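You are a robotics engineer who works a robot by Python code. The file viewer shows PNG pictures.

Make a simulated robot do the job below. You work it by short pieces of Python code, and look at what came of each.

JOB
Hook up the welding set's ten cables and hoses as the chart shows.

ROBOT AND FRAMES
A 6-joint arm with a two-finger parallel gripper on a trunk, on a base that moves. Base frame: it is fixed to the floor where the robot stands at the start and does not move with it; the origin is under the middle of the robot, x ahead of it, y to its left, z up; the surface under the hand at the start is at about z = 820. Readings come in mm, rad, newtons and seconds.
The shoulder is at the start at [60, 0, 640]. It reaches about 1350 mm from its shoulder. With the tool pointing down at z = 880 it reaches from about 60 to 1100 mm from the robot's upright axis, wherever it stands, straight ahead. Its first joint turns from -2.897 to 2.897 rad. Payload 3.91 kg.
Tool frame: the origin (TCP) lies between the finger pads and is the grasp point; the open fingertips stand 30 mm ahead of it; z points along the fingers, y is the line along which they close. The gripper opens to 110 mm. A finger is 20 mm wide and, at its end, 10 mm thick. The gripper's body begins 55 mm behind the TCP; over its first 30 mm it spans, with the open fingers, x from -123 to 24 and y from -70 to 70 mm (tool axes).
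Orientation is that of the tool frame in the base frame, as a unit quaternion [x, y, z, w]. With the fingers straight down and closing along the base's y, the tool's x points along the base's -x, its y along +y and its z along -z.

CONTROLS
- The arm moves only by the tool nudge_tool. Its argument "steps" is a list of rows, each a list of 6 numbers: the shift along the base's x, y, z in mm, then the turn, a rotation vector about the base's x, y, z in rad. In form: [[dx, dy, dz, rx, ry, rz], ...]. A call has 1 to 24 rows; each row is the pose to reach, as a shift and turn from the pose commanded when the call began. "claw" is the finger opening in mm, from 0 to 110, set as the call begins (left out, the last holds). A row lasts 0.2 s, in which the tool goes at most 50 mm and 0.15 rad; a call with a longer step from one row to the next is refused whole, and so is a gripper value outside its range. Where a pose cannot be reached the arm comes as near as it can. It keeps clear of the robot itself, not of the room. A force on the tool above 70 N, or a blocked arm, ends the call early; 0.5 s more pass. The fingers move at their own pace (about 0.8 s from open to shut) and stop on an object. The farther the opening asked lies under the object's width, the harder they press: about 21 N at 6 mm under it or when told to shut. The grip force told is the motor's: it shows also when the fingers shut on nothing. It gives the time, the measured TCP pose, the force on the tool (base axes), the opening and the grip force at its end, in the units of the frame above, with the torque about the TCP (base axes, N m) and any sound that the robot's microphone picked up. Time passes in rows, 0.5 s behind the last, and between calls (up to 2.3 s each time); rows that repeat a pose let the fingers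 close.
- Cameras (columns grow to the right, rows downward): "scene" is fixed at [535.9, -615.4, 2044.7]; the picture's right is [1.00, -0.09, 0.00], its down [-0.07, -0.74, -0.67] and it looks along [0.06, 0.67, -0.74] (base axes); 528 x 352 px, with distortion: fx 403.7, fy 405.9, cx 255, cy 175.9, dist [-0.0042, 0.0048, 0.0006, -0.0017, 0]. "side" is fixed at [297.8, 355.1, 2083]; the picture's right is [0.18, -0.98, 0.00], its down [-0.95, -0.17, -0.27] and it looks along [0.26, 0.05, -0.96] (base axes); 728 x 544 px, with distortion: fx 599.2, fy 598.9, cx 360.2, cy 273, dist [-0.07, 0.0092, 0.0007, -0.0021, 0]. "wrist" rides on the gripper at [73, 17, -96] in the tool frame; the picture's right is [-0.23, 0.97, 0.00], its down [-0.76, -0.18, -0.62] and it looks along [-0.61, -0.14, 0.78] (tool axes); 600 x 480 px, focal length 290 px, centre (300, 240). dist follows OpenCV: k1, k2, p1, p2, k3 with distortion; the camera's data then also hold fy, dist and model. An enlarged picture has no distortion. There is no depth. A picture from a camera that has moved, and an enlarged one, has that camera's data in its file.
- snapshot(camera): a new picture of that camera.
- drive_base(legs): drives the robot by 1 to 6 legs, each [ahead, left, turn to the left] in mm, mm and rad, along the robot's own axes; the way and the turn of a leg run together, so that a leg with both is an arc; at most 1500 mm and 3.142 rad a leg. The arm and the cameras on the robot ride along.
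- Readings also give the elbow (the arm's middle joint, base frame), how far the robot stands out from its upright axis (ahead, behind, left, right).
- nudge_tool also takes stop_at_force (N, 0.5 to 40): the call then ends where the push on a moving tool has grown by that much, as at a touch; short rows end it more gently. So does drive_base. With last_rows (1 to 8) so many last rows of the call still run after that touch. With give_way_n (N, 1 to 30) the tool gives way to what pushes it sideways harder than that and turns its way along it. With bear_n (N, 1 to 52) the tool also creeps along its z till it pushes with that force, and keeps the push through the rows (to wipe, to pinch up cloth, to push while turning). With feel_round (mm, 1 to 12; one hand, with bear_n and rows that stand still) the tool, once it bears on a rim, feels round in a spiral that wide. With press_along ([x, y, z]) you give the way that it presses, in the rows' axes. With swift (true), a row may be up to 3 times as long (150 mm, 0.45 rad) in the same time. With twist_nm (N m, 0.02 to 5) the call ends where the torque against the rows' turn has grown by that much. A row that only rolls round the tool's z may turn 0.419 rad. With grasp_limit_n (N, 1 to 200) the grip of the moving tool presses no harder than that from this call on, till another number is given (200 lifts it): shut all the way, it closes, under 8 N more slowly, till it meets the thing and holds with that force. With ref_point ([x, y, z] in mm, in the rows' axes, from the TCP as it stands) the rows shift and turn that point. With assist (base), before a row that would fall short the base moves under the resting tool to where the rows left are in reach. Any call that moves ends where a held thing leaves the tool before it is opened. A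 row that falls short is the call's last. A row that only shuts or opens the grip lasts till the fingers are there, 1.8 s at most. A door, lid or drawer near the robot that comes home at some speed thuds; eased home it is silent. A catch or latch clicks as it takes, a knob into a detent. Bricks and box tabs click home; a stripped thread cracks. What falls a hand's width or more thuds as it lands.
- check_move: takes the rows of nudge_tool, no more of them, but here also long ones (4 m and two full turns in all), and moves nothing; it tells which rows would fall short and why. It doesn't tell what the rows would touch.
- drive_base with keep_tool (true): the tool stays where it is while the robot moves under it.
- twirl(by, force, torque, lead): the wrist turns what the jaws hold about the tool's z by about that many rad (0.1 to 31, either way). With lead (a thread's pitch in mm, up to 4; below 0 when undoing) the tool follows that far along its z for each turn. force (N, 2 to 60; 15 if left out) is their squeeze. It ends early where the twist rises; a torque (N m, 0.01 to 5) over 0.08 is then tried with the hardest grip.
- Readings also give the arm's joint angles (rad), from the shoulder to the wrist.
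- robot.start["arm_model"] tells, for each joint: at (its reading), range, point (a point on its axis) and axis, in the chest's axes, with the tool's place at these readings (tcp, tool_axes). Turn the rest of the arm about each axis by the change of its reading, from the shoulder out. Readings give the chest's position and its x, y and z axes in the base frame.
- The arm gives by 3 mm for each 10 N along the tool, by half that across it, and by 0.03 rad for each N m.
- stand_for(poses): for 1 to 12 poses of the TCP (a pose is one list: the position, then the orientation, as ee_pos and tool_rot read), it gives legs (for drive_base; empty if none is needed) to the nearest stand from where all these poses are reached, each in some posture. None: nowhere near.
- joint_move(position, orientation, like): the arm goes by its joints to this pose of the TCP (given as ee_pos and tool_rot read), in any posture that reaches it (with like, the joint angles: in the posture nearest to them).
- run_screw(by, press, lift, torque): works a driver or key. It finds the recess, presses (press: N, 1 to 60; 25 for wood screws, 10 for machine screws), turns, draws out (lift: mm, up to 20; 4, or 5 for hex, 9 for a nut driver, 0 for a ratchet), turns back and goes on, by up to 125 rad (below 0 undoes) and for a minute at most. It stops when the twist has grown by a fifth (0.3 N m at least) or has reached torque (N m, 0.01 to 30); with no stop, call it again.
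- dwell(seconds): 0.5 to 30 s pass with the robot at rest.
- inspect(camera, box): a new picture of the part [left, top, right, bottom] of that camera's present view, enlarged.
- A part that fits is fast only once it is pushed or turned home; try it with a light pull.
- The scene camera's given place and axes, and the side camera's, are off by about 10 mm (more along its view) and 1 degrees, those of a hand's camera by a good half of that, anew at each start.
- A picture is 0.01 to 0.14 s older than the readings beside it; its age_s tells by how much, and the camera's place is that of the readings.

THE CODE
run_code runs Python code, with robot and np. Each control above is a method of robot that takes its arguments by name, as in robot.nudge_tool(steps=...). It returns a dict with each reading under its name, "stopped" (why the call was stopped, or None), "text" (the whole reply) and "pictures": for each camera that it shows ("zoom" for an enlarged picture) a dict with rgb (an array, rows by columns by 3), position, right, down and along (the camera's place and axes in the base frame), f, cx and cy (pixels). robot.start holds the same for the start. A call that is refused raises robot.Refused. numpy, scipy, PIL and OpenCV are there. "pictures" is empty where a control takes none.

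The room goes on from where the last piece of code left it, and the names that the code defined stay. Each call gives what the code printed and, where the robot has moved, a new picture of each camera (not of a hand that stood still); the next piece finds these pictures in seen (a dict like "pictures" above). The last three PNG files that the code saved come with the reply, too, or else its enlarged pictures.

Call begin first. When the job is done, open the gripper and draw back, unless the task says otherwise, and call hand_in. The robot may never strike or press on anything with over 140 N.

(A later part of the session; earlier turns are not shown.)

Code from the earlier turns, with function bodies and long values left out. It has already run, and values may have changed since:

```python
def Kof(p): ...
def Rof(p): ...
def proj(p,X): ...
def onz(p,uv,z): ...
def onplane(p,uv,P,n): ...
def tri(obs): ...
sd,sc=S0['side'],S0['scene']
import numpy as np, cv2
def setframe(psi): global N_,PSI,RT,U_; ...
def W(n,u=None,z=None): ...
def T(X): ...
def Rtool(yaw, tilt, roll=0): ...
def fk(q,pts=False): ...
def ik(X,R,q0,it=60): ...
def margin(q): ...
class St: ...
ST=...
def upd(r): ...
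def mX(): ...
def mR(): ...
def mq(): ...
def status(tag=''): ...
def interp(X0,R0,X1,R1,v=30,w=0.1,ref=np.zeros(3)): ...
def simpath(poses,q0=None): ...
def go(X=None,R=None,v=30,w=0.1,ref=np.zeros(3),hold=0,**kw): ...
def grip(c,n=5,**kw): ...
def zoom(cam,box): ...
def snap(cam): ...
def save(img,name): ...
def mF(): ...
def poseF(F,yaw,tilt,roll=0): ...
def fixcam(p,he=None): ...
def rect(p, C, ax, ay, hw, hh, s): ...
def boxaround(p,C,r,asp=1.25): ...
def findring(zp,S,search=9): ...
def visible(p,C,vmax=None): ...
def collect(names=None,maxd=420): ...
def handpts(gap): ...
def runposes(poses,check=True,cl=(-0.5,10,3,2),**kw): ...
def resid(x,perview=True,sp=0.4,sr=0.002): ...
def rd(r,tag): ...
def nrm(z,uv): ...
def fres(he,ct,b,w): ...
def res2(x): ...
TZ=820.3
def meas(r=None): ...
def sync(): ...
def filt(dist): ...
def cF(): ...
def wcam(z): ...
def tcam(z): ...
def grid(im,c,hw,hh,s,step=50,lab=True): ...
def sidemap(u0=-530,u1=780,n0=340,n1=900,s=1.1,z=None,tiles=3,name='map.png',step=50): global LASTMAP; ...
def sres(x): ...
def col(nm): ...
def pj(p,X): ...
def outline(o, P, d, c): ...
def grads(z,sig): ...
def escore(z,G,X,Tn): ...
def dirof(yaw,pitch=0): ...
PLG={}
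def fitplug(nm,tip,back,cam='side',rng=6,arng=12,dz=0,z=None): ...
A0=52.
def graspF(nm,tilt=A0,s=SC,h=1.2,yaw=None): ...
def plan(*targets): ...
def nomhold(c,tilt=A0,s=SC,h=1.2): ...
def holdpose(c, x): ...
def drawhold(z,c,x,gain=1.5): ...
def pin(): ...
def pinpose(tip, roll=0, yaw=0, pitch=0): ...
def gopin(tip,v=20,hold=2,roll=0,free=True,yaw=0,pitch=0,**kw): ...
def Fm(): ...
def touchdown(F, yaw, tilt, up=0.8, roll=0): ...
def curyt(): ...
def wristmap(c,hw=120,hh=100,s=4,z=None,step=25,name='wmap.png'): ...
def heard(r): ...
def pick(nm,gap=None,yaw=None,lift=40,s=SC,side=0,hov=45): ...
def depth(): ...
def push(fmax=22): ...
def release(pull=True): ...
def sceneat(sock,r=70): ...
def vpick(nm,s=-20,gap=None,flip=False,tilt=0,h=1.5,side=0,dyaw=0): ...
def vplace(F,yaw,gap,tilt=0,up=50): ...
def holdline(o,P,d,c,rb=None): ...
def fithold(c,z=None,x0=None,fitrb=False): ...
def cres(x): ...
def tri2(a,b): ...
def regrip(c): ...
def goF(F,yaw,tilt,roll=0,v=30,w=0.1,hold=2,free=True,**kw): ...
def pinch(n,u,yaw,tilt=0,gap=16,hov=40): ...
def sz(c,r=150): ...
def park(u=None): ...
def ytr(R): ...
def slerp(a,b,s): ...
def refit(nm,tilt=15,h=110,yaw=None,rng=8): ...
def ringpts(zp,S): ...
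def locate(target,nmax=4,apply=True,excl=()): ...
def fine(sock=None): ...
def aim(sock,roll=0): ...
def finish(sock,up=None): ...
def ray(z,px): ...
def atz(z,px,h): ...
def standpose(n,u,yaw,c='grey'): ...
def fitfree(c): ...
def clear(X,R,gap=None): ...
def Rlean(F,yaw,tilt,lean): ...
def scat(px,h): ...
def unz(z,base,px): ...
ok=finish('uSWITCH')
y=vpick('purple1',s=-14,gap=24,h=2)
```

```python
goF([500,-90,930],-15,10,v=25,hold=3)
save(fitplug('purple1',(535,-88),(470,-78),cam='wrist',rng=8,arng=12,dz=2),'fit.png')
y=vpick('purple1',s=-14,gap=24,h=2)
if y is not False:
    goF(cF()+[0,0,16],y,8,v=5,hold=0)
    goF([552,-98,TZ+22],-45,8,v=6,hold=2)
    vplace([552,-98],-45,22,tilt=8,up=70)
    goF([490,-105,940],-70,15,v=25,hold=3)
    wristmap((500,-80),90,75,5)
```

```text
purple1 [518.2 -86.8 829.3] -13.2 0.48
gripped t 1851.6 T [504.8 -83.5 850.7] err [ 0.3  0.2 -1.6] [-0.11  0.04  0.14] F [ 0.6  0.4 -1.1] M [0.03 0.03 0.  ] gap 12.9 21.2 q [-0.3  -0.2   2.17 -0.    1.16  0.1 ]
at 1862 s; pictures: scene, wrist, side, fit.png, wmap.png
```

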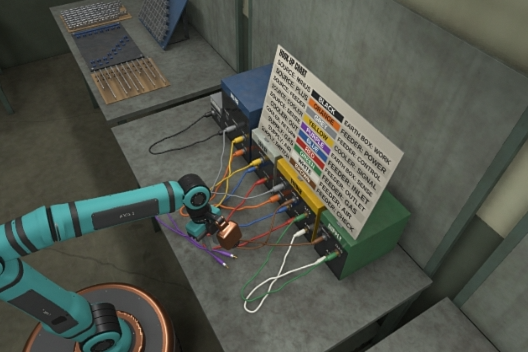

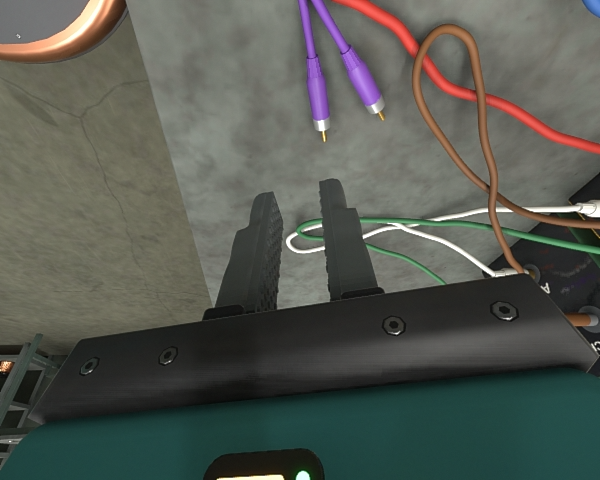

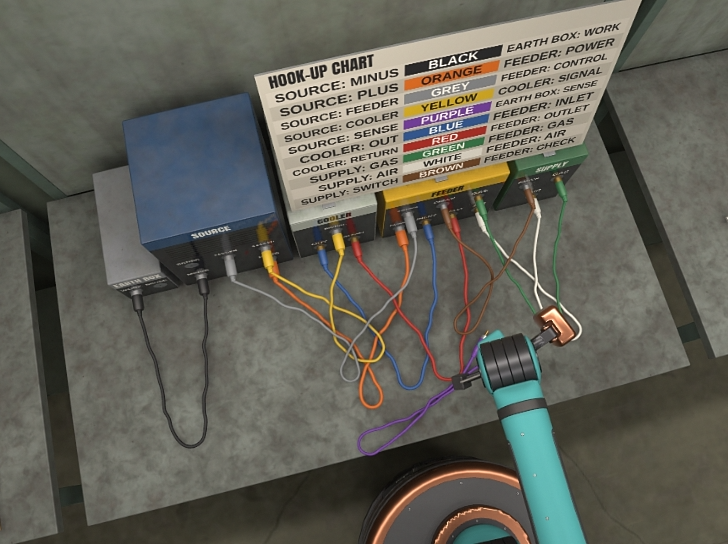

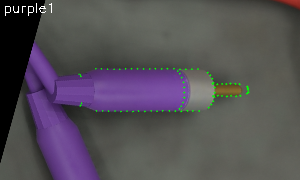

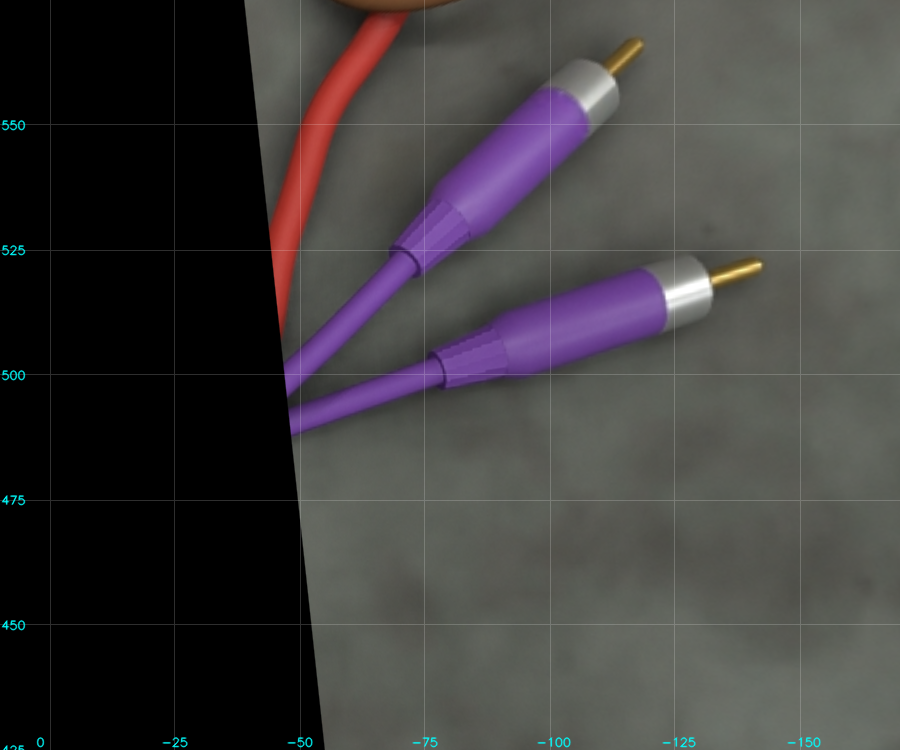

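```python
a=fitplug('purple2',(522,-142),(500,-78),cam='wrist',rng=4,arng=8)
b=refit('purple2',tilt=20);save(np.hstack([a,b]),'fit.png')
g=PLG['purple2'];F=graspF('purple2');plan((F+[0,0,45],g['yaw'],A0),(F,g['yaw'],A0))
c=pick('purple2',gap=25,lift=25)
if c is not None: save(fithold('purple',x0=ST.hold,fitrb=True),'hold.png')
plan(([520,-80,950],-70,52),([540,-10,1100],-55,52),([560,30,1280],-35,55),([560,30,1420],-20,70),([550,40,1530],-10,85),([550,60,1630],0,90),([550,250,1630],15,90),([540,450,1600],45,88))
```

```text
purple2 [ 517.9 -128.7  827.3] -71.7 0.59
purple2 [ 517.6 -129.7  827.3] -72.0 0.6
[ 511. -108.  874.] [-72.  52.] margin 0.28 dq 0.11 [-0.65 -0.24  2.29 -0.99  1.22  1.91] minJ6 1.19 [ 46.  67. 287. 249.]
[ 511. -108.  829.] [-72.  52.] margin 0.22 dq 0.04 [-0.65 -0.21  2.35 -1.02  1.17  2.  ] minJ6 1.17 [  1.  22. 291. 263.]
touch True corner height -0.4 [-0.2 -0.9  0.8]
gripped t 1870.6 T [502.6 -85.6 846.9] err [ 0.5 -0.3 -0.4] [ 0.16  0.21 -0.14] F [-1.1  0.   0.9] M [-0.01  0.    0.  ] gap 12.7 20.7 q [-0.65 -0.21  2.35 -1.02  1.18  2.  ] 
hold purple [0.09 0.68 0.12 0.19 0.  ] rb 5.39 score 0.43
hold purple [0.16 0.44 0.11 0.2  0.  ] rb 5.51 score 0.62
[520 -80 950] [-70  52] margin 0.29 dq 0.04 [-0.71 -0.27  2.16 -0.94  1.33  1.79] minJ6 1.23 [ 50.  71. 286. 256.]
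[ 540  -10 1100] [-55  52] margin 0.44 dq 0.05 [-0.84 -0.31  1.91 -0.9   1.39  1.48] minJ6 1.34 [147. 168. 267. 256.]
[ 560   30 1280] [-35  55] margin 0.62 dq 0.07 [-0.87 -0.3   1.59 -0.82  1.34  1.03] minJ6 1.34 [297. 317. 280. 267.]
[ 560   30 1420] [-20  70] margin 0.71 dq 0.05 [-0.83 -0.32  1.44 -0.82  1.09  0.77] minJ6 1.09 [475. 480. 281. 273.]
[ 550   40 1530] [-10  85] margin 0.96 dq 0.05 [-0.8  -0.33  1.33 -0.78  0.84  0.63] minJ6 0.84 [612. 573. 288. 320.]
[ 550   60 1630] [ 0 90] margin 1.04 dq 0.09 [-0.74 -0.24  1.07 -0.45  0.79  0.33] minJ6 0.79 [725. 649. 301. 366.]
[ 550  250 1630] [15 90] margin 0.95 dq 0.06 [-1.09 -0.14  0.99 -0.58  0.81  0.42] minJ6 0.80 [800. 715. 272. 355.]
[ 540  450 1600] [45 88] margin 0.87 dq 0.09 [-1.19 -0.    0.91  0.03  0.7  -0.02] minJ6 0.70 [770. 690. 270. 294.]
at 1872 s; pictures: scene, wrist, side, fit.png, hold.png
```

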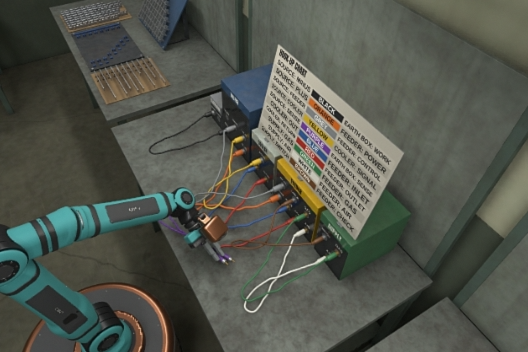

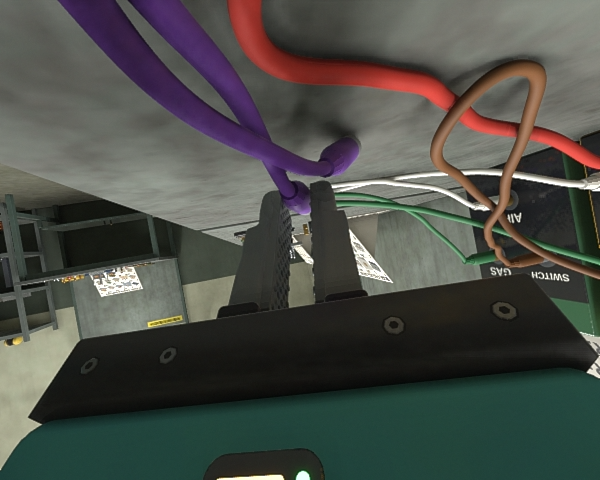

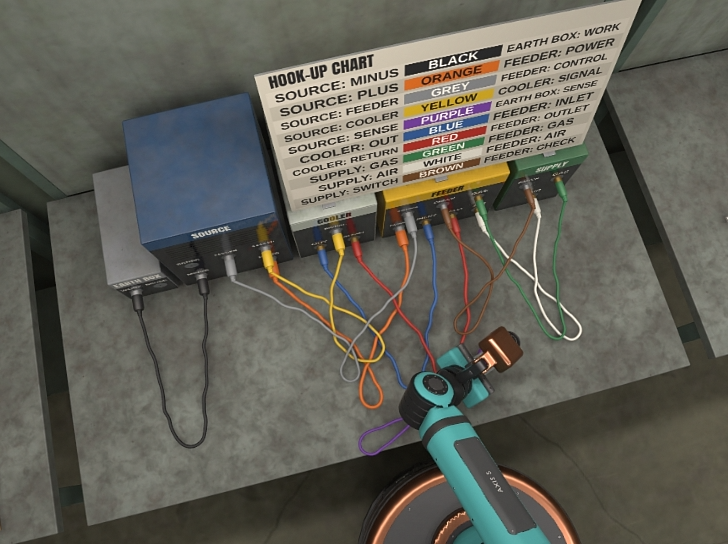

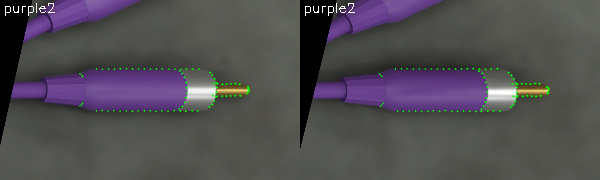

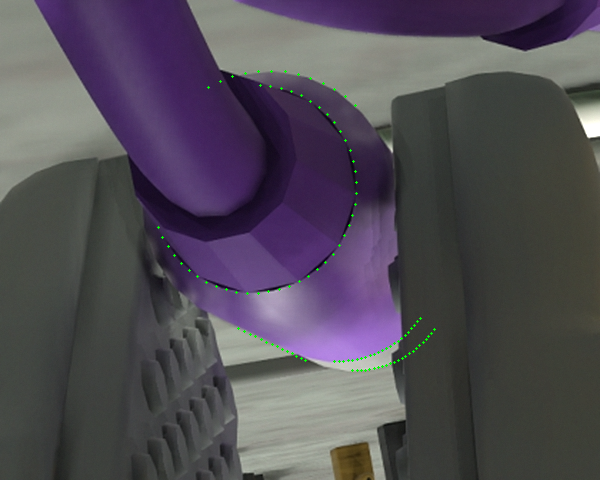

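```python
ims=[]
for F,y,t in (([525,-80,930],-72,56),([550,-20,1060],-60,60),([570,0,1200],-45,62),([570,0,1340],-30,68)):
    r=goF(F,y,t,v=12,w=.05,hold=3);ims.append(sz([500,-30,930],240))
save(np.vstack([np.hstack(ims[:2]),np.hstack(ims[2:])]),'look.png')
```

```text
at 1884 s; pictures: scene, wrist, side, look.png
```

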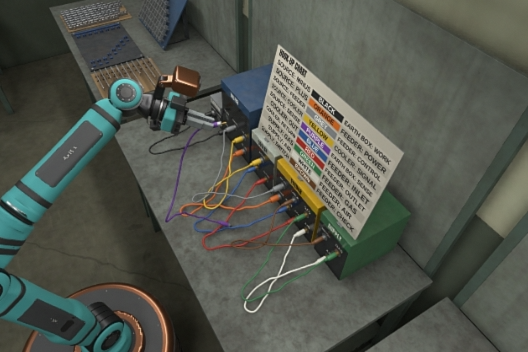

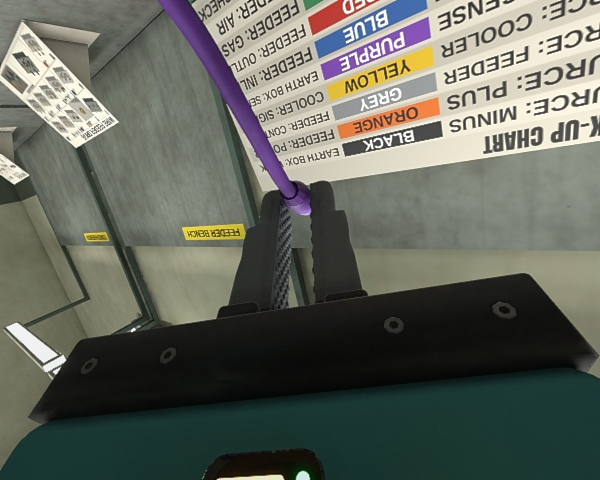

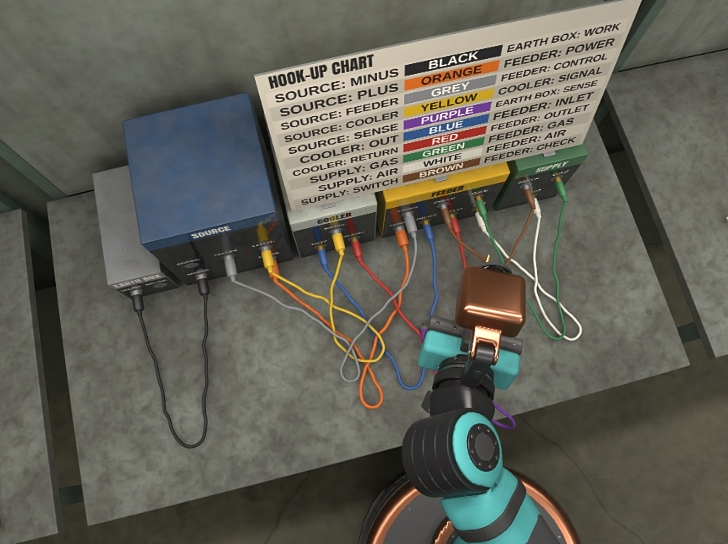

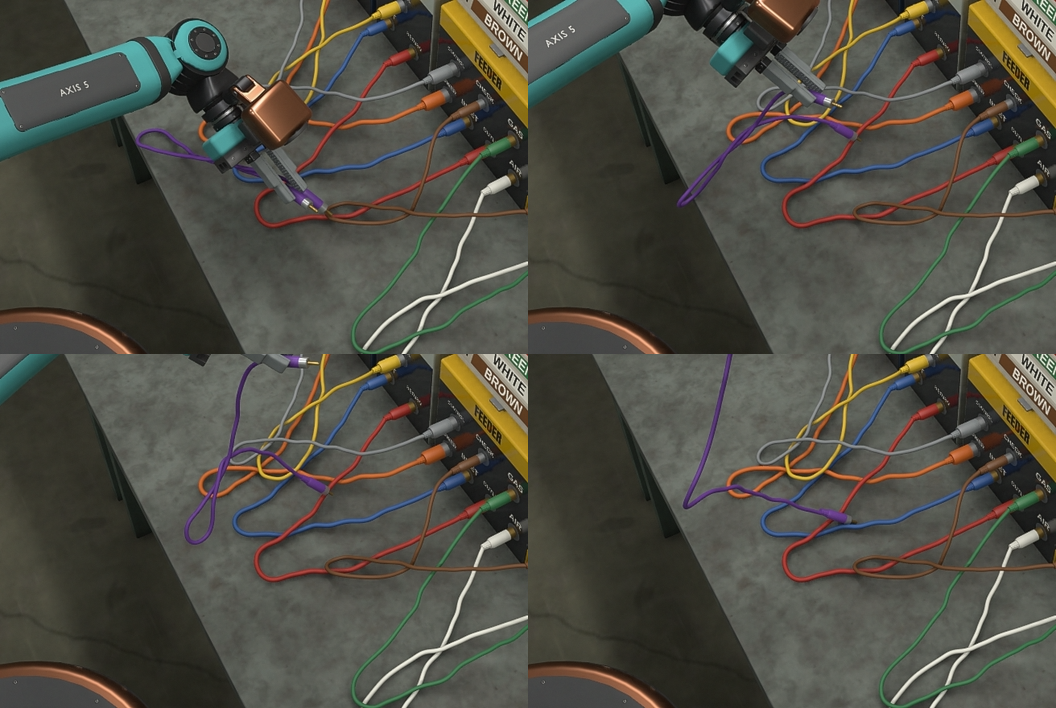

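```python
ims=[]
for F,y,t in (([580,10,1450],-20,76),([570,20,1550],-10,85),([550,40,1650],0,92)):
    r=goF(F,y,t,v=12,w=.05,hold=3);ims.append(sz([520,0,1050],300))
robot.dwell(seconds=5)
goF([520,260,1650],15,92,v=10,w=.03,hold=0)
goF([520,460,1600],35,88,v=8,w=.03,hold=0)
robot.dwell(seconds=15)
save(np.hstack([ims[-1],sz([520,400,1100],400)]),'look.png')
zs=zoom('scene',[110,100,230,200]);save(zs['rgb'],'a.png')
```

```text
at 1927 s; pictures: scene, wrist, side, look.png, a.png
```

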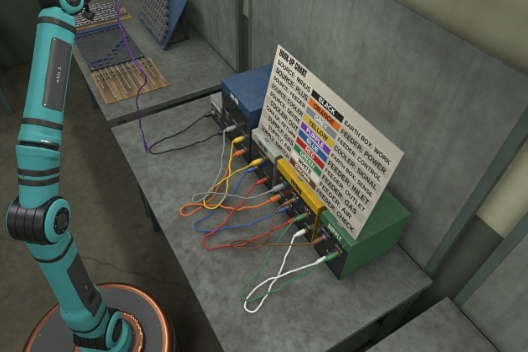

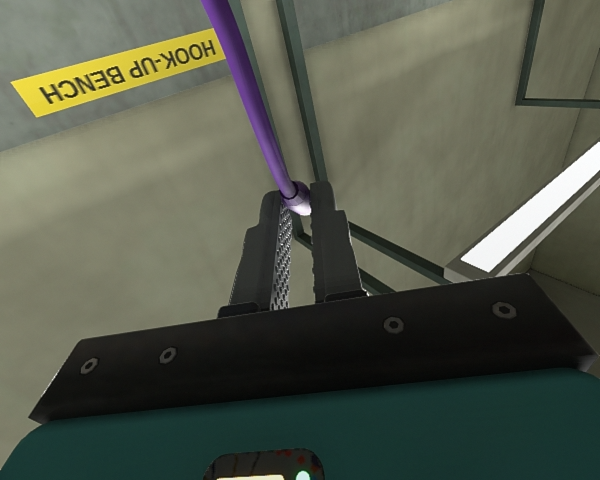

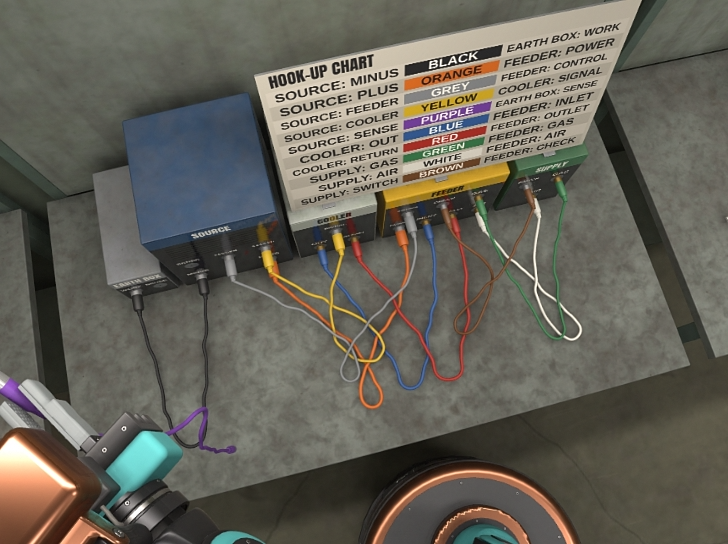

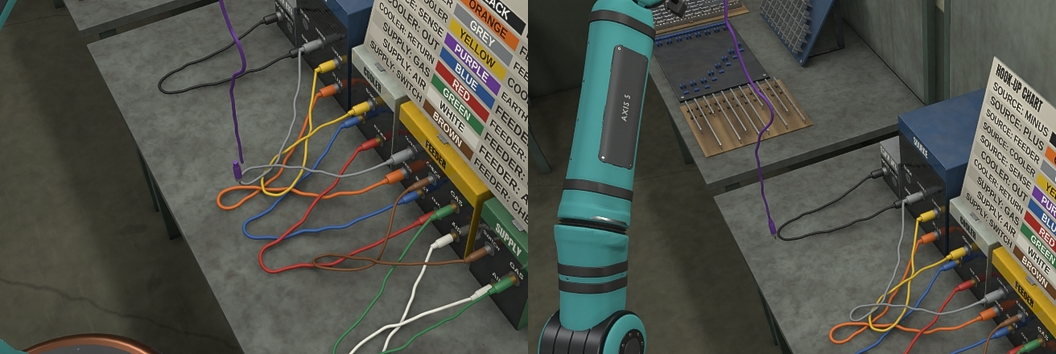

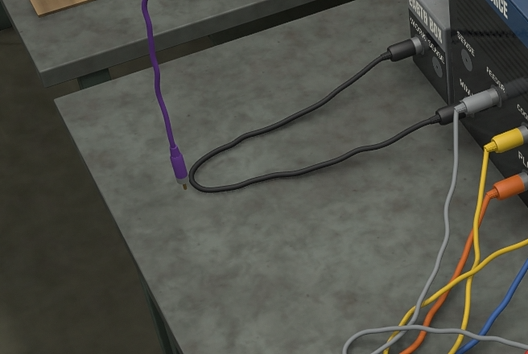

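```python
print(tri2((233,450),unz(zs,sc,(185,188))),tri2((205,411),(146,82)))
save(zoom('side',[150,380,260,480])['rgb'],'a.png')
for yy in(100,120):
    plan(([500,420,1580],70,82),([490,420,1540],yy,78),([500,470,1400],yy,65),([520,520,1250],yy-20,55))
```

```text
(array([460., 435., 911.]), [0.4, 0.4]) (array([ 505.,  391., 1263.]), [0.9, 0.9])
[ 500  420 1580] [70 82] margin 0.88 dq 0.21 [-0.98 -0.02  0.91  0.8   1.03 -0.6 ] minJ6 0.73 [750. 686. 296. 286.]
[ 490  420 1540] [100  78] margin 0.51 dq 0.10 [-0.85  0.11  0.81  1.25  1.5  -0.89] minJ6 1.10 [710. 657. 305. 242.]
[ 500  470 1400] [100  65] margin 0.51 dq 0.05 [-0.96  0.06  1.08  1.02  1.46 -1.03] minJ6 1.46 [571. 554. 296. 233.]
[ 520  520 1250] [80 55] margin 0.62 dq 0.07 [-1.11 -0.02  1.4   0.66  1.05 -0.83] minJ6 1.05 [422. 434. 286. 229.]
[ 500  420 1580] [70 82] margin 0.88 dq 0.21 [-0.98 -0.02  0.91  0.8   1.03 -0.6 ] minJ6 0.73 [750. 686. 296. 286.]
[ 490  420 1540] [120  78] margin 0.22 dq 0.12 [-0.84  0.31  0.53  1.48  1.79 -0.86] minJ6 1.11 [710. 657. 296. 173.]
[ 500  470 1400] [120  65] margin 0.21 dq 0.08 [-0.93  0.21  0.9   1.18  1.77 -1.14] minJ6 1.77 [571. 554. 286. 142.]
[ 520  520 1250] [100  55] margin 0.30 dq 0.08 [-1.04  0.07  1.3   0.86  1.34 -1.14] minJ6 1.34 [422. 434. 276. 152.]
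at 1927 s; pictures: a.png
```

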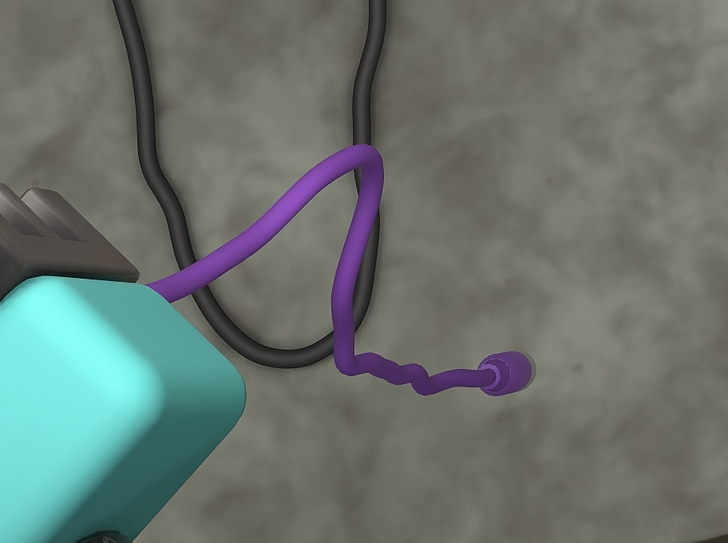

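```python
path=[([545,520,1600],5,88),([565,575,1560],-22,86)]
p2=[([565,575,1520],-22,86),([555,535,1480],-22,82),([540,465,1400],-22,72),([535,410,1300],-18,60),([560,390,1200],-10,52),([650,410,1080],0,52),([750,441,965],0,52)]
plan(*(path+p2))
for F,y,t in path: goF(F,y,t,v=7,w=.03,hold=0)
robot.dwell(seconds=15)
zs=zoom('scene',[100,70,220,170]);save(zs['rgb'],'a.png');save(sz([520,560,1100],400),'b.png')
```

```text
[ 545  520 1600] [ 5 88] margin 0.43 dq 0.18 [-1.54  0.32  0.46 -1.14  1.22  0.7 ] minJ6 0.81 [770. 690. 277. 337.]
[ 565  575 1560] [-22  86] margin -9.00 dq 0.19 [-1.59  0.6   0.15 -1.5   1.61  0.75] minJ6 1.33 [730. 655. 274. 344.]
[ 565  575 1520] [-22  86] margin -9.00 dq 0.01 [-1.59  0.62  0.15 -1.51  1.61  0.77] minJ6 1.61 [690. 615. 513. 568.]
[ 555  535 1480] [-22  82] margin 0.26 dq 0.25 [-1.58  0.42  0.54 -1.44  1.63  0.96] minJ6 1.62 [650. 586. 274. 370.]
[ 540  465 1400] [-22  72] margin 0.37 dq 0.15 [-1.54  0.18  0.98 -1.26  1.63  1.16] minJ6 1.63 [570. 534. 268. 302.]
[ 535  410 1300] [-18  60] margin 0.39 dq 0.07 [-1.47  0.02  1.29 -1.01  1.53  1.24] minJ6 1.53 [471. 469. 276. 283.]
[ 560  390 1200] [-10  52] margin 0.54 dq 0.06 [-1.37 -0.05  1.51 -0.83  1.3   1.19] minJ6 1.30 [372. 393. 255. 243.]
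[ 650  410 1080] [ 0 52] margin 0.77 dq 0.06 [-1.24  0.    1.66 -0.8   0.93  1.13] minJ6 0.93 [252. 273. 168. 160.]
[750 441 965] [ 0 52] margin 0.89 dq 0.03 [-1.16  0.18  1.67 -0.89  0.76  1.24] minJ6 0.76 [137. 158.  68.  60.]
Traceback (most recent call last):
  File "code205", line 4, in <module>
    for F,y,t in path: goF(F,y,t,v=7,w=.03,hold=0)
                       ~~~^^^^^^^^^^^^^^^^^^^^^^^^
RuntimeError: path bad: margin -9.00 dq 0.52
[[-1.54  0.35  0.42 -1.17  1.25  0.7 ]
 [-1.55  0.38  0.37 -1.19  1.29  0.69]
 [-1.56  0.43  0.3  -1.21  1.32  0.67]
 [-1.56  0.54  0.07 -1.21  1.38  0.57]
 [-1.57  0.62 -0.08 -1.22  1.42  0.51]
 [-1.57  0.38  0.44 -1.3   1.36  0.78]
 [-1.57  0.39  0.44 -1.32  1.38  0.8 ]
 [-1.58  0.4   0.44 -1.34  1.4   0.81]
 [-1.58  0.41  0.44 -1.37  1.43  0.82]
 [-1.58  0.41  0.44 -1.39  1.45  0.84]
 [-1.58  0.42  0.44 -1.41  1.47  0.85]
 [-1.59  0.43  0.44 -1.43  1.5   0.86]
 [-1.59  0.44  0.44 -1.45  1.52  0.87]
 [-1.59  0.45  0.44 -1.46  1.55  0.88]
 [-1.59  0.46  0.44 -1.48  1.57  0.89]
 [-1.59  0.46  0.44 -1.5   1.6   0.9 ]]
at 1932 s; pictures: scene, wrist, side
```

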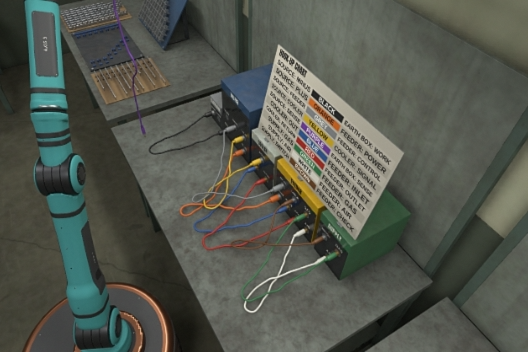

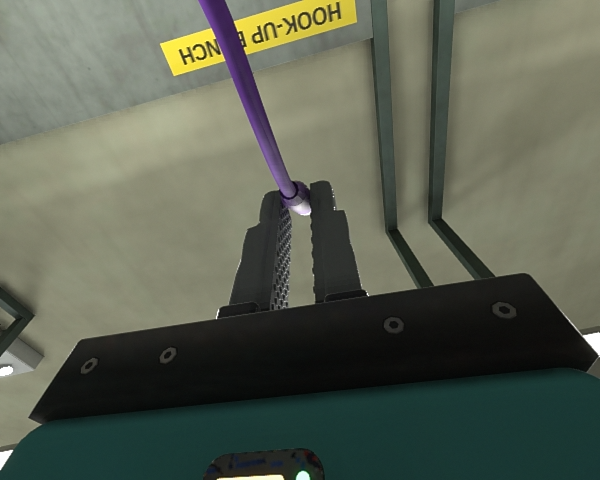

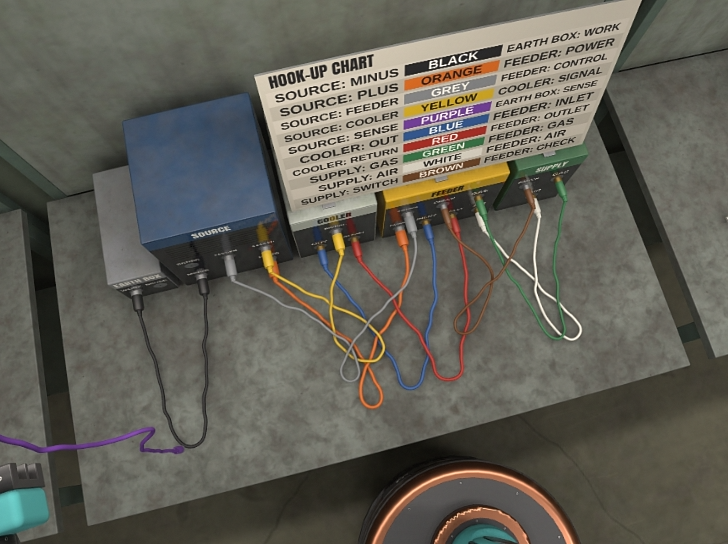

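```python
for yy,t in((-5,95),(-15,100),(-20,105)):
    print(yy,t);plan(([560,560,1560],yy/2,t),([575,595,1535],yy,t),([560,540,1480],yy-3,t-8),([545,470,1400],-22,76))
```

```text
-5 95
[ 560  560 1560] [-2. 95.] margin 0.50 dq 0.10 [-1.56  0.33  0.63 -1.42  1.21  0.95] minJ6 1.20 [727. 633. 273. 348.]
[ 575  595 1535] [-5 95] margin 0.52 dq 0.04 [-1.57  0.41  0.56 -1.45  1.25  0.96] minJ6 1.23 [702. 608. 508. 343.]
[ 560  540 1480] [-8 87] margin 0.64 dq 0.12 [-1.56  0.25  0.85 -1.39  1.34  1.07] minJ6 1.28 [650. 572. 513. 338.]
[ 545  470 1400] [-22  76] margin 0.41 dq 0.07 [-1.54  0.18  1.02 -1.32  1.6   1.19] minJ6 1.41 [570. 522. 268. 334.]
-15 100
[ 560  560 1560] [ -8. 100.] margin 0.51 dq 0.11 [-1.57  0.34  0.66 -1.56  1.23  1.02] minJ6 1.20 [724. 621. 274. 350.]
[ 575  595 1535] [-15 100] margin 0.42 dq 0.12 [-1.58  0.5   0.45 -1.63  1.35  0.97] minJ6 1.29 [699. 596. 504. 569.]
[ 560  540 1480] [-18  92] margin 0.54 dq 0.15 [-1.58  0.31  0.8  -1.56  1.46  1.12] minJ6 1.39 [648. 560. 509. 358.]
[ 545  470 1400] [-22  76] margin 0.41 dq 0.06 [-1.54  0.18  1.02 -1.32  1.6   1.19] minJ6 1.50 [570. 522. 265. 334.]
-20 105
[ 560  560 1560] [-10. 105.] margin 0.53 dq 0.15 [-1.57  0.33  0.72 -1.68  1.23  1.1 ] minJ6 1.19 [721. 611. 274. 351.]
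[ 575  595 1535] [-20 105] margin 0.44 dq 0.15 [-1.58  0.51  0.47 -1.76  1.37  1.01] minJ6 1.31 [696. 586. 502. 557.]
[ 560  540 1480] [-23  97] margin 0.50 dq 0.15 [-1.58  0.33  0.82 -1.68  1.51  1.15] minJ6 1.42 [646. 548. 507. 366.]
[ 545  470 1400] [-22  76] margin 0.41 dq 0.09 [-1.54  0.18  1.02 -1.32  1.6   1.19] minJ6 1.54 [570. 522. 264. 334.]
at 1932 s; pictures: none, as the robot has not moved
```

```python
goF([560,560,1575],-5,98,v=5,w=.03,hold=0)
goF([570,585,1555],-13,100,v=4,w=.03,hold=0)
robot.dwell(seconds=15)
zs=zoom('scene',[100,80,220,180]);save(zs['rgb'],'a.png');zd=zoom('side',[70,370,220,490]);save(zd['rgb'],'b.png')
```

```text
at 1954 s; pictures: scene, wrist, side, a.png, b.png
```

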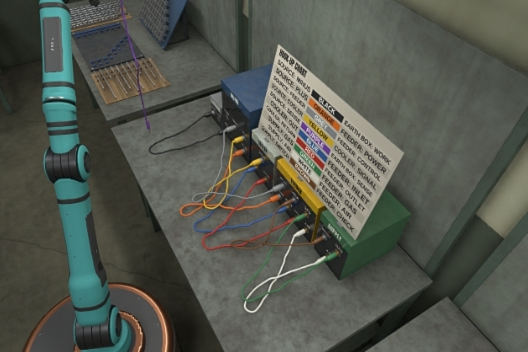

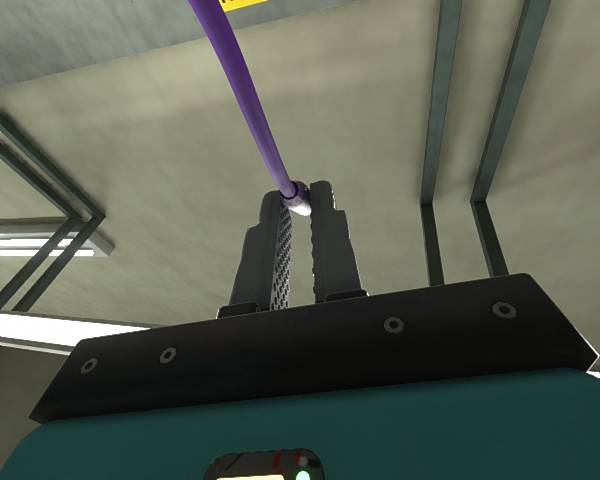

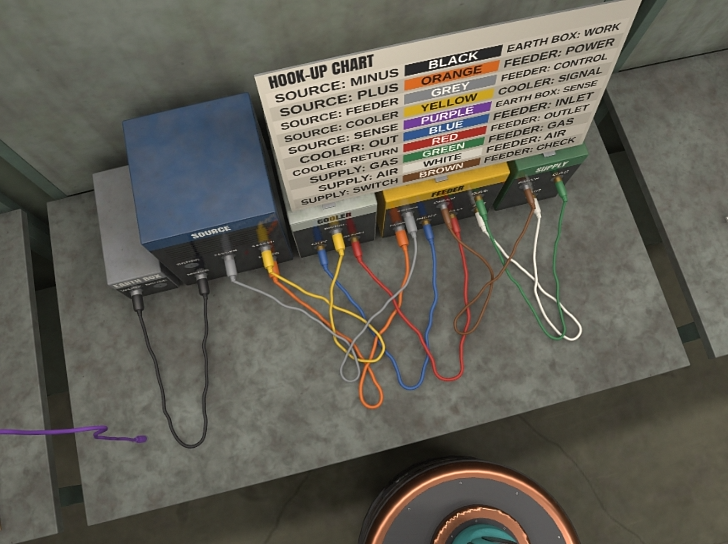

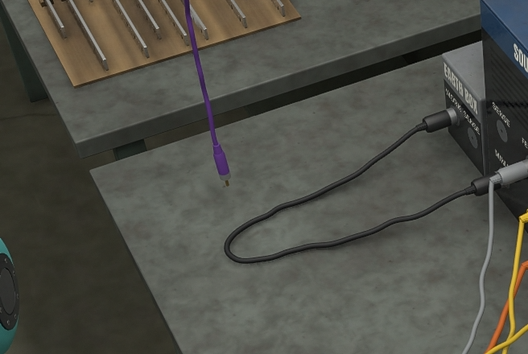

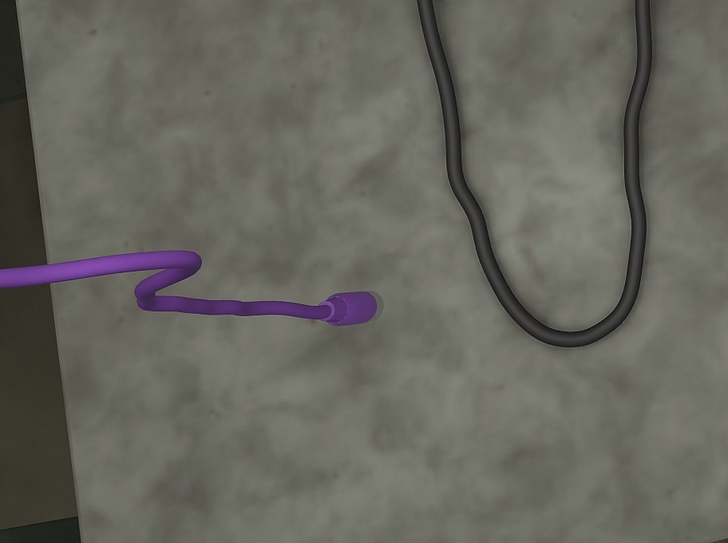

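```python
tip=tri2(unz(zd,sd,(386,303)),unz(zs,sc,(227,186)))[0];print(tip)
z0=1555-(tip[2]-TZ)
goF([575,595,z0+4],-13,100,v=3,w=.03,hold=4)
ims=[]
for F,y,t in (([568,560,z0-18],-15,97),([558,515,z0-55],-18,90),([545,460,z0-125],-20,78),([535,410,z0-220],-18,64)):
    r=goF(F,y,t,v=7,w=.04,hold=3);ims.append(sz([540,600,900],200))
save(np.vstack([np.hstack(ims[:2]),np.hstack(ims[2:])]),'look.png')
```

```text
[522. 598. 868.]
at 1971 s; pictures: scene, wrist, side, look.png
```

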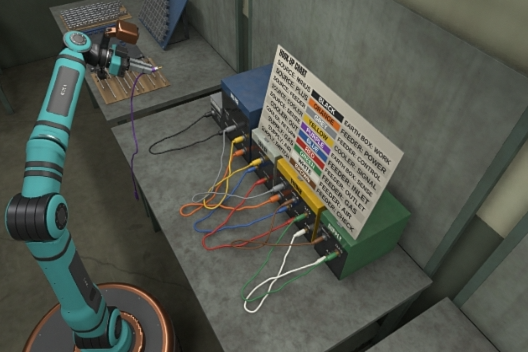

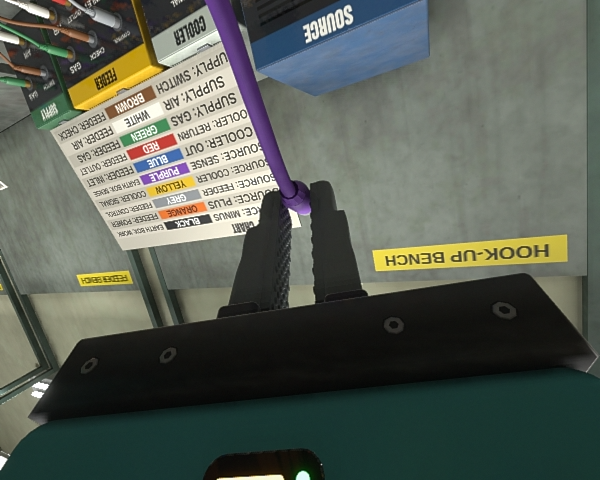

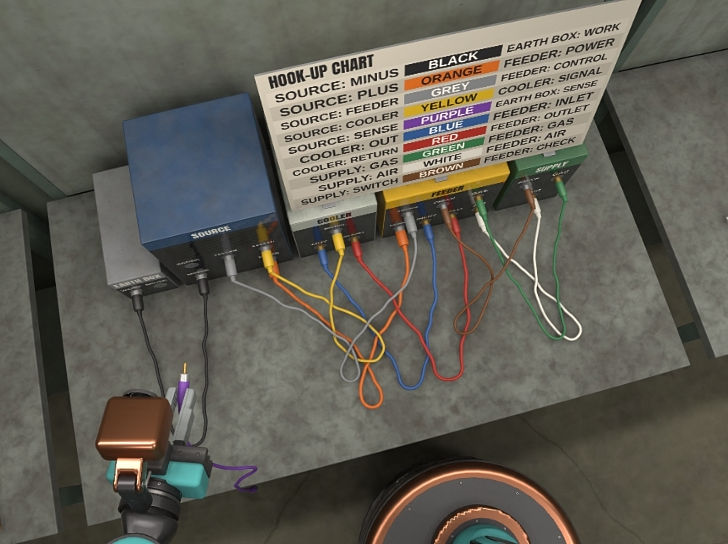

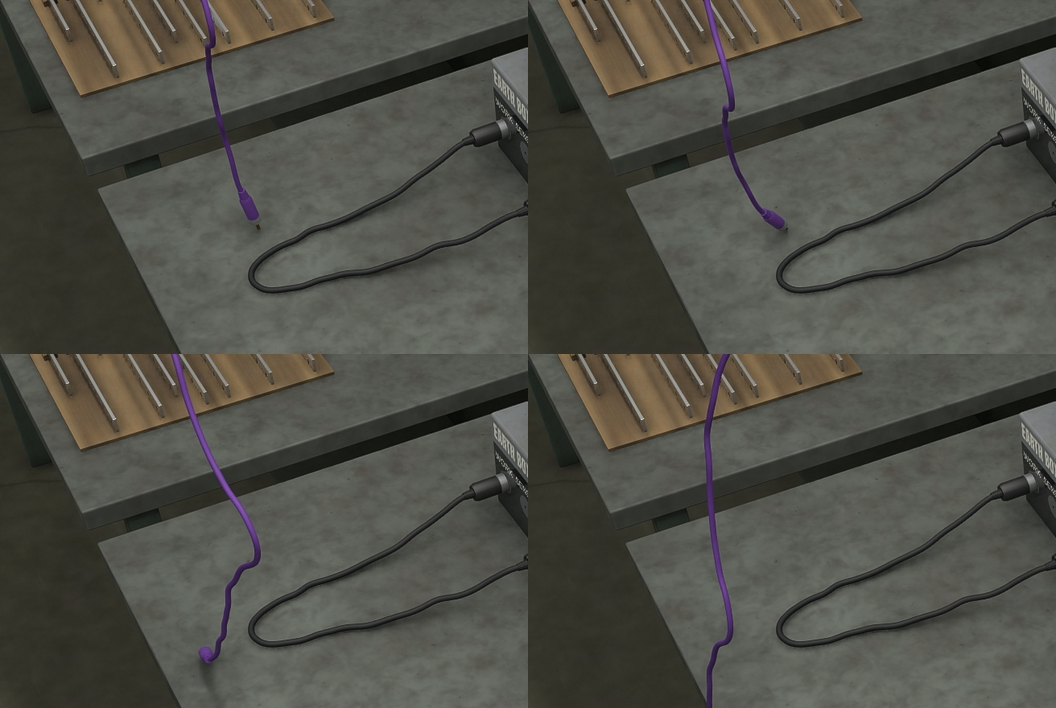

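```python
for F,y,t in (([470,400,1400],-18,75),([460,380,1520],-18,88),([500,330,1590],-20,92)):
    r=goF(F,y,t,v=8,w=.04,hold=0,stop_at_force=3)
    if r['stopped']:break
for yy,t in((-60,95),(-75,100),(-85,105)):
    print(yy,t);plan(([550,260,1570],-45,t),([570,250,1520],yy,t),([530,220,1400],yy,t-15),([490,190,1250],yy,t-35),([470,170,1100],-85,55),([450,170,880],-90,52))
```

```text
-60 95
[ 550  260 1570] [-45  95] margin 0.35 dq 0.05 [-1.36  0.12  0.9  -1.73  1.65  1.  ] minJ6 1.49 [737. 643. 262. 283.]
[ 570  250 1520] [-60  95] margin 0.16 dq 0.06 [-1.3   0.18  0.93 -1.81  1.84  1.06] minJ6 1.72 [687. 593. 239. 234.]
[ 530  220 1400] [-60  80] margin 0.04 dq 0.07 [-1.31  0.03  1.23 -1.51  1.97  1.31] minJ6 1.88 [570. 511. 247. 243.]
[ 490  190 1250] [-60  60] margin 0.02 dq 0.07 [-1.29 -0.11  1.52 -1.07  1.94  1.6 ] minJ6 1.94 [421. 419. 297. 278.]
[ 470  170 1100] [-85  55] margin -0.05 dq 0.08 [-1.19 -0.07  1.72 -0.8   2.06  2.08] minJ6 1.97 [272. 284. 337. 291.]
[450 170 880] [-90  52] margin -0.02 dq 0.05 [-1.19 -0.01  2.05 -0.62  1.78  2.43] minJ6 1.78 [ 52.  73. 336. 293.]
-75 100
[ 550  260 1570] [-45 100] margin 0.39 dq 0.06 [-1.36  0.09  0.98 -1.79  1.61  1.05] minJ6 1.48 [734. 631. 261. 281.]
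[ 570  250 1520] [-75 100] margin 0.02 dq 0.07 [-1.25  0.27  0.85 -2.01  1.98  0.97] minJ6 1.68 [684. 581. 238. 207.]
[ 530  220 1400] [-75  85] margin -0.15 dq 0.08 [-1.27  0.12  1.17 -1.66  2.16  1.29] minJ6 2.03 [570. 498. 246. 215.]
[ 490  190 1250] [-75  65] margin -0.18 dq 0.09 [-1.26 -0.03  1.47 -1.13  2.14  1.7 ] minJ6 2.14 [421. 404. 287. 254.]
[ 470  170 1100] [-85  55] margin -0.13 dq 0.07 [-1.19 -0.07  1.72 -0.8   2.06  2.08] minJ6 2.06 [272. 284. 337. 284.]
[450 170 880] [-90  52] margin -0.02 dq 0.05 [-1.19 -0.01  2.05 -0.62  1.78  2.43] minJ6 1.78 [ 52.  73. 336. 293.]
-85 105
[ 550  260 1570] [-45 105] margin 0.43 dq 0.07 [-1.35  0.07  1.05 -1.87  1.58  1.1 ] minJ6 1.47 [731. 617. 260. 278.]
[ 570  250 1520] [-85 105] margin -0.04 dq 0.08 [-1.21  0.31  0.83 -2.16  2.05  0.9 ] minJ6 1.66 [681. 567. 234. 191.]
[ 530  220 1400] [-85  90] margin -0.26 dq 0.09 [-1.23  0.17  1.15 -1.79  2.27  1.24] minJ6 2.11 [570. 485. 242. 199.]
[ 490  190 1250] [-85  70] margin -0.30 dq 0.10 [-1.23  0.03  1.45 -1.19  2.28  1.75] minJ6 2.28 [420. 389. 281. 238.]
[ 470  170 1100] [-85  55] margin -0.25 dq 0.08 [-1.19 -0.07  1.72 -0.8   2.06  2.08] minJ6 2.06 [272. 284. 337. 273.]
[450 170 880] [-90  52] margin -0.02 dq 0.05 [-1.19 -0.01  2.05 -0.62  1.78  2.43] minJ6 1.78 [ 52.  73. 336. 293.]
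at 1988 s; pictures: scene, wrist, side
```

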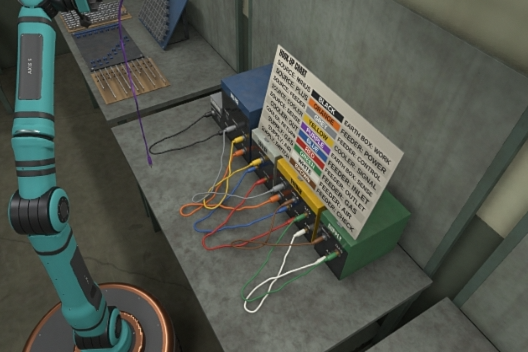

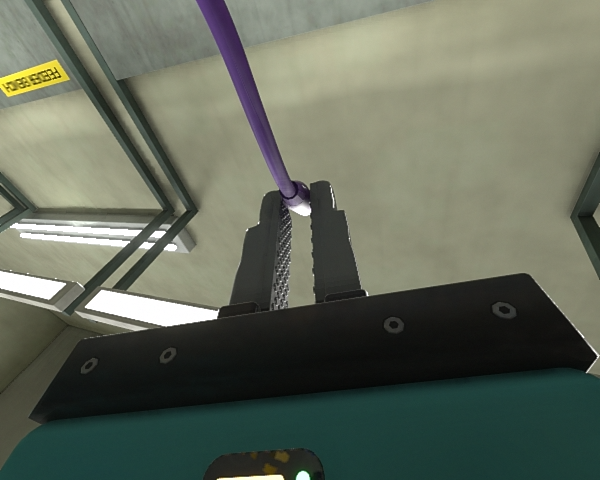

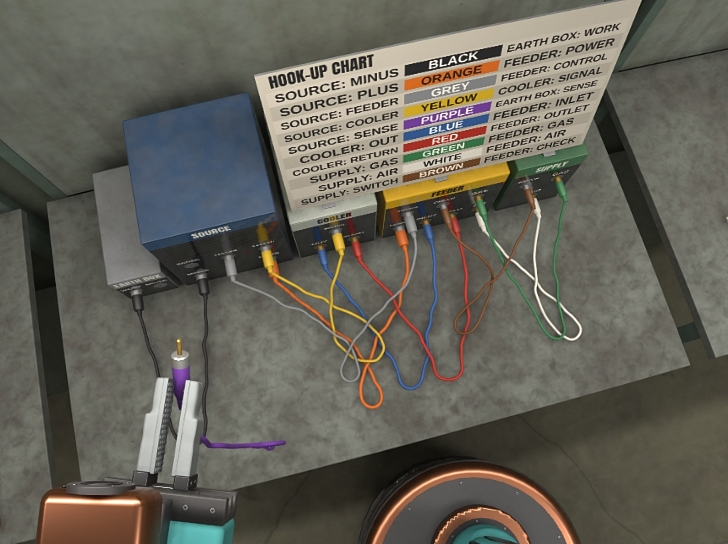

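```python
path=[([560,280,1580],-38,95),([610,245,1545],-54,96)]
p2=[([612,240,1490],-54,92),([612,235,1420],-54,84),([605,230,1330],-54,72),([595,225,1230],-54,60)]
plan(*(path+p2+[([570,225,1100],-60,54),([540,220,950],-72,52),([500,200,880],-85,52)]))
for F,y,t in path: goF(F,y,t,v=6,w=.03,hold=0)
robot.dwell(seconds=12)
ims=[]
for F,y,t in p2:
    r=goF(F,y,t,v=5,w=.03,hold=4);ims.append(sz([580,380,920],220))
save(np.vstack([np.hstack(ims[:2]),np.hstack(ims[2:])]),'look.png')
```

```text
[ 560  280 1580] [-38  95] margin 0.45 dq 0.04 [-1.37  0.12  0.87 -1.67  1.56  0.99] minJ6 1.47 [747. 653. 253. 286.]
[ 610  245 1545] [-54  96] margin 0.31 dq 0.05 [-1.25  0.21  0.85 -1.76  1.69  1.03] minJ6 1.60 [711. 615. 200. 205.]
[ 612  240 1490] [-54  92] margin 0.27 dq 0.08 [-1.25  0.15  1.   -1.68  1.74  1.14] minJ6 1.72 [658. 570. 198. 205.]
[ 612  235 1420] [-54  84] margin 0.22 dq 0.05 [-1.24  0.11  1.13 -1.53  1.78  1.26] minJ6 1.76 [590. 520. 198. 203.]
[ 605  230 1330] [-54  72] margin 0.20 dq 0.06 [-1.23  0.06  1.27 -1.3   1.81  1.39] minJ6 1.80 [500. 464. 199. 204.]
[ 595  225 1230] [-54  60] margin 0.20 dq 0.06 [-1.2   0.01  1.43 -1.06  1.76  1.53] minJ6 1.76 [401. 399. 206. 201.]
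[ 570  225 1100] [-60  54] margin 0.25 dq 0.05 [-1.2  -0.01  1.65 -0.92  1.73  1.78] minJ6 1.73 [272. 287. 223. 204.]
[540 220 950] [-72  52] margin 0.28 dq 0.06 [-1.2   0.04  1.87 -0.79  1.7   2.12] minJ6 1.70 [122. 143. 242. 222.]
[500 200 880] [-85  52] margin 0.27 dq 0.08 [-1.18  0.06  1.97 -0.67  1.74  2.35] minJ6 1.72 [ 52.  73. 280. 241.]
at 2025 s; pictures: scene, wrist, side, look.png
```

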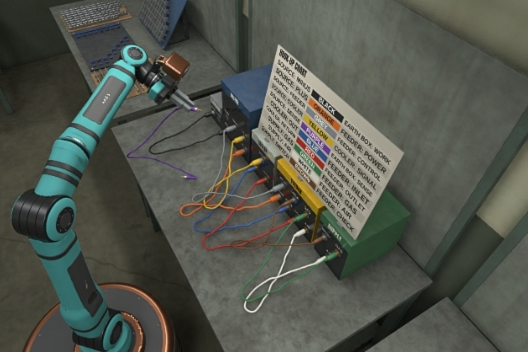

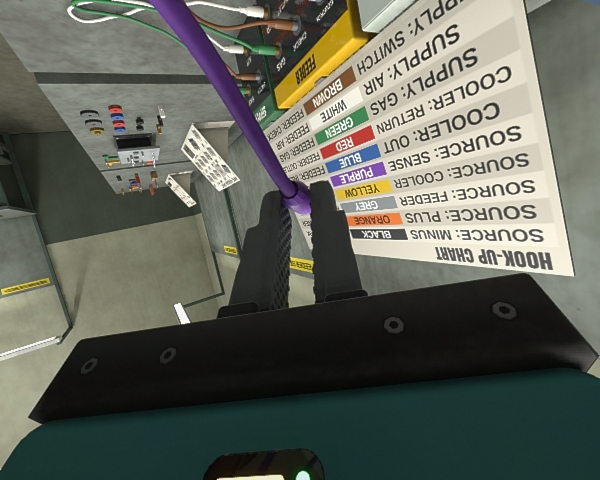

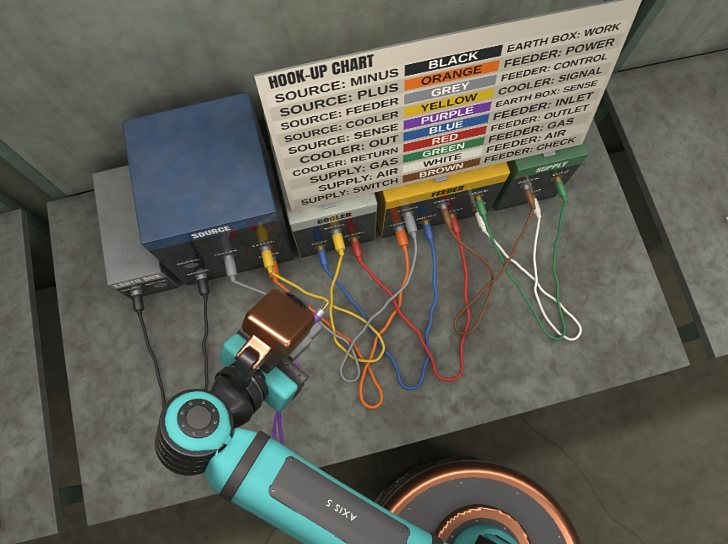

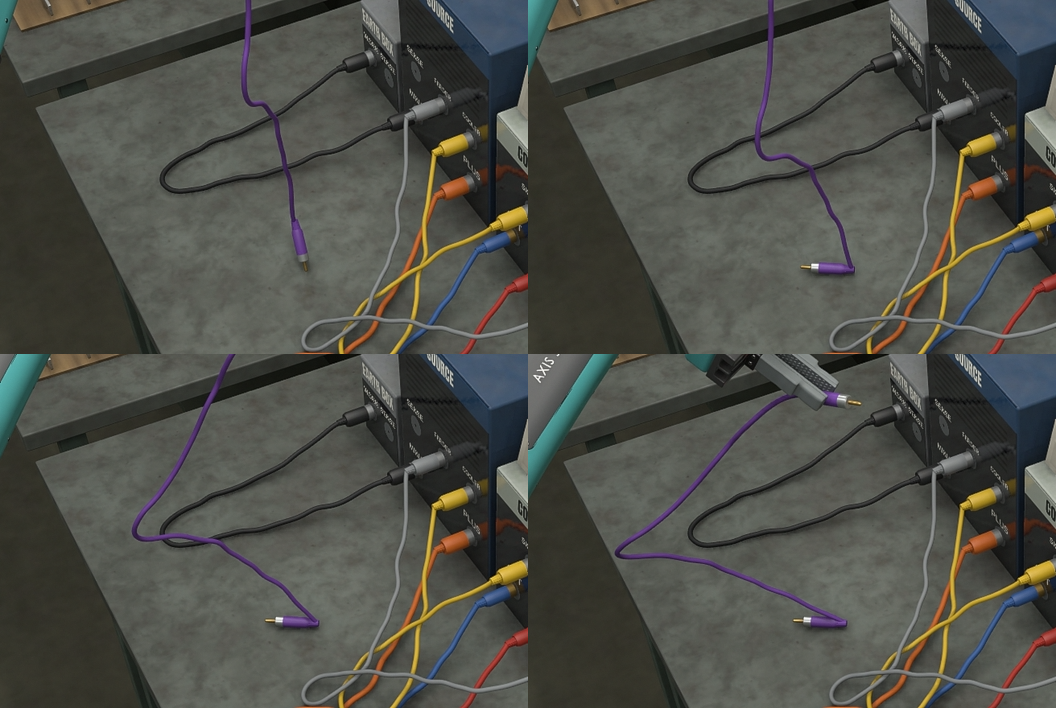

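```python
ims=[]
for F,y,t in (([630,350,1170],-40,54),([670,460,1080],-28,52),([710,525,980],-15,52),([745,529,890],0,52)):
    r=goF(F,y,t,v=8,w=.04,hold=3);ims.append(sz([580,420,880],220))
save(np.vstack([np.hstack(ims[:2]),np.hstack(ims[2:])]),'look.png')
save(fithold('purple',x0=ST.hold),'hold.png')
```

```text
hold purple [ 0.15  1.21  0.09 -0.26  0.  ] rb 5.52 score 0.59
at 2043 s; pictures: scene, wrist, side, look.png, hold.png
```

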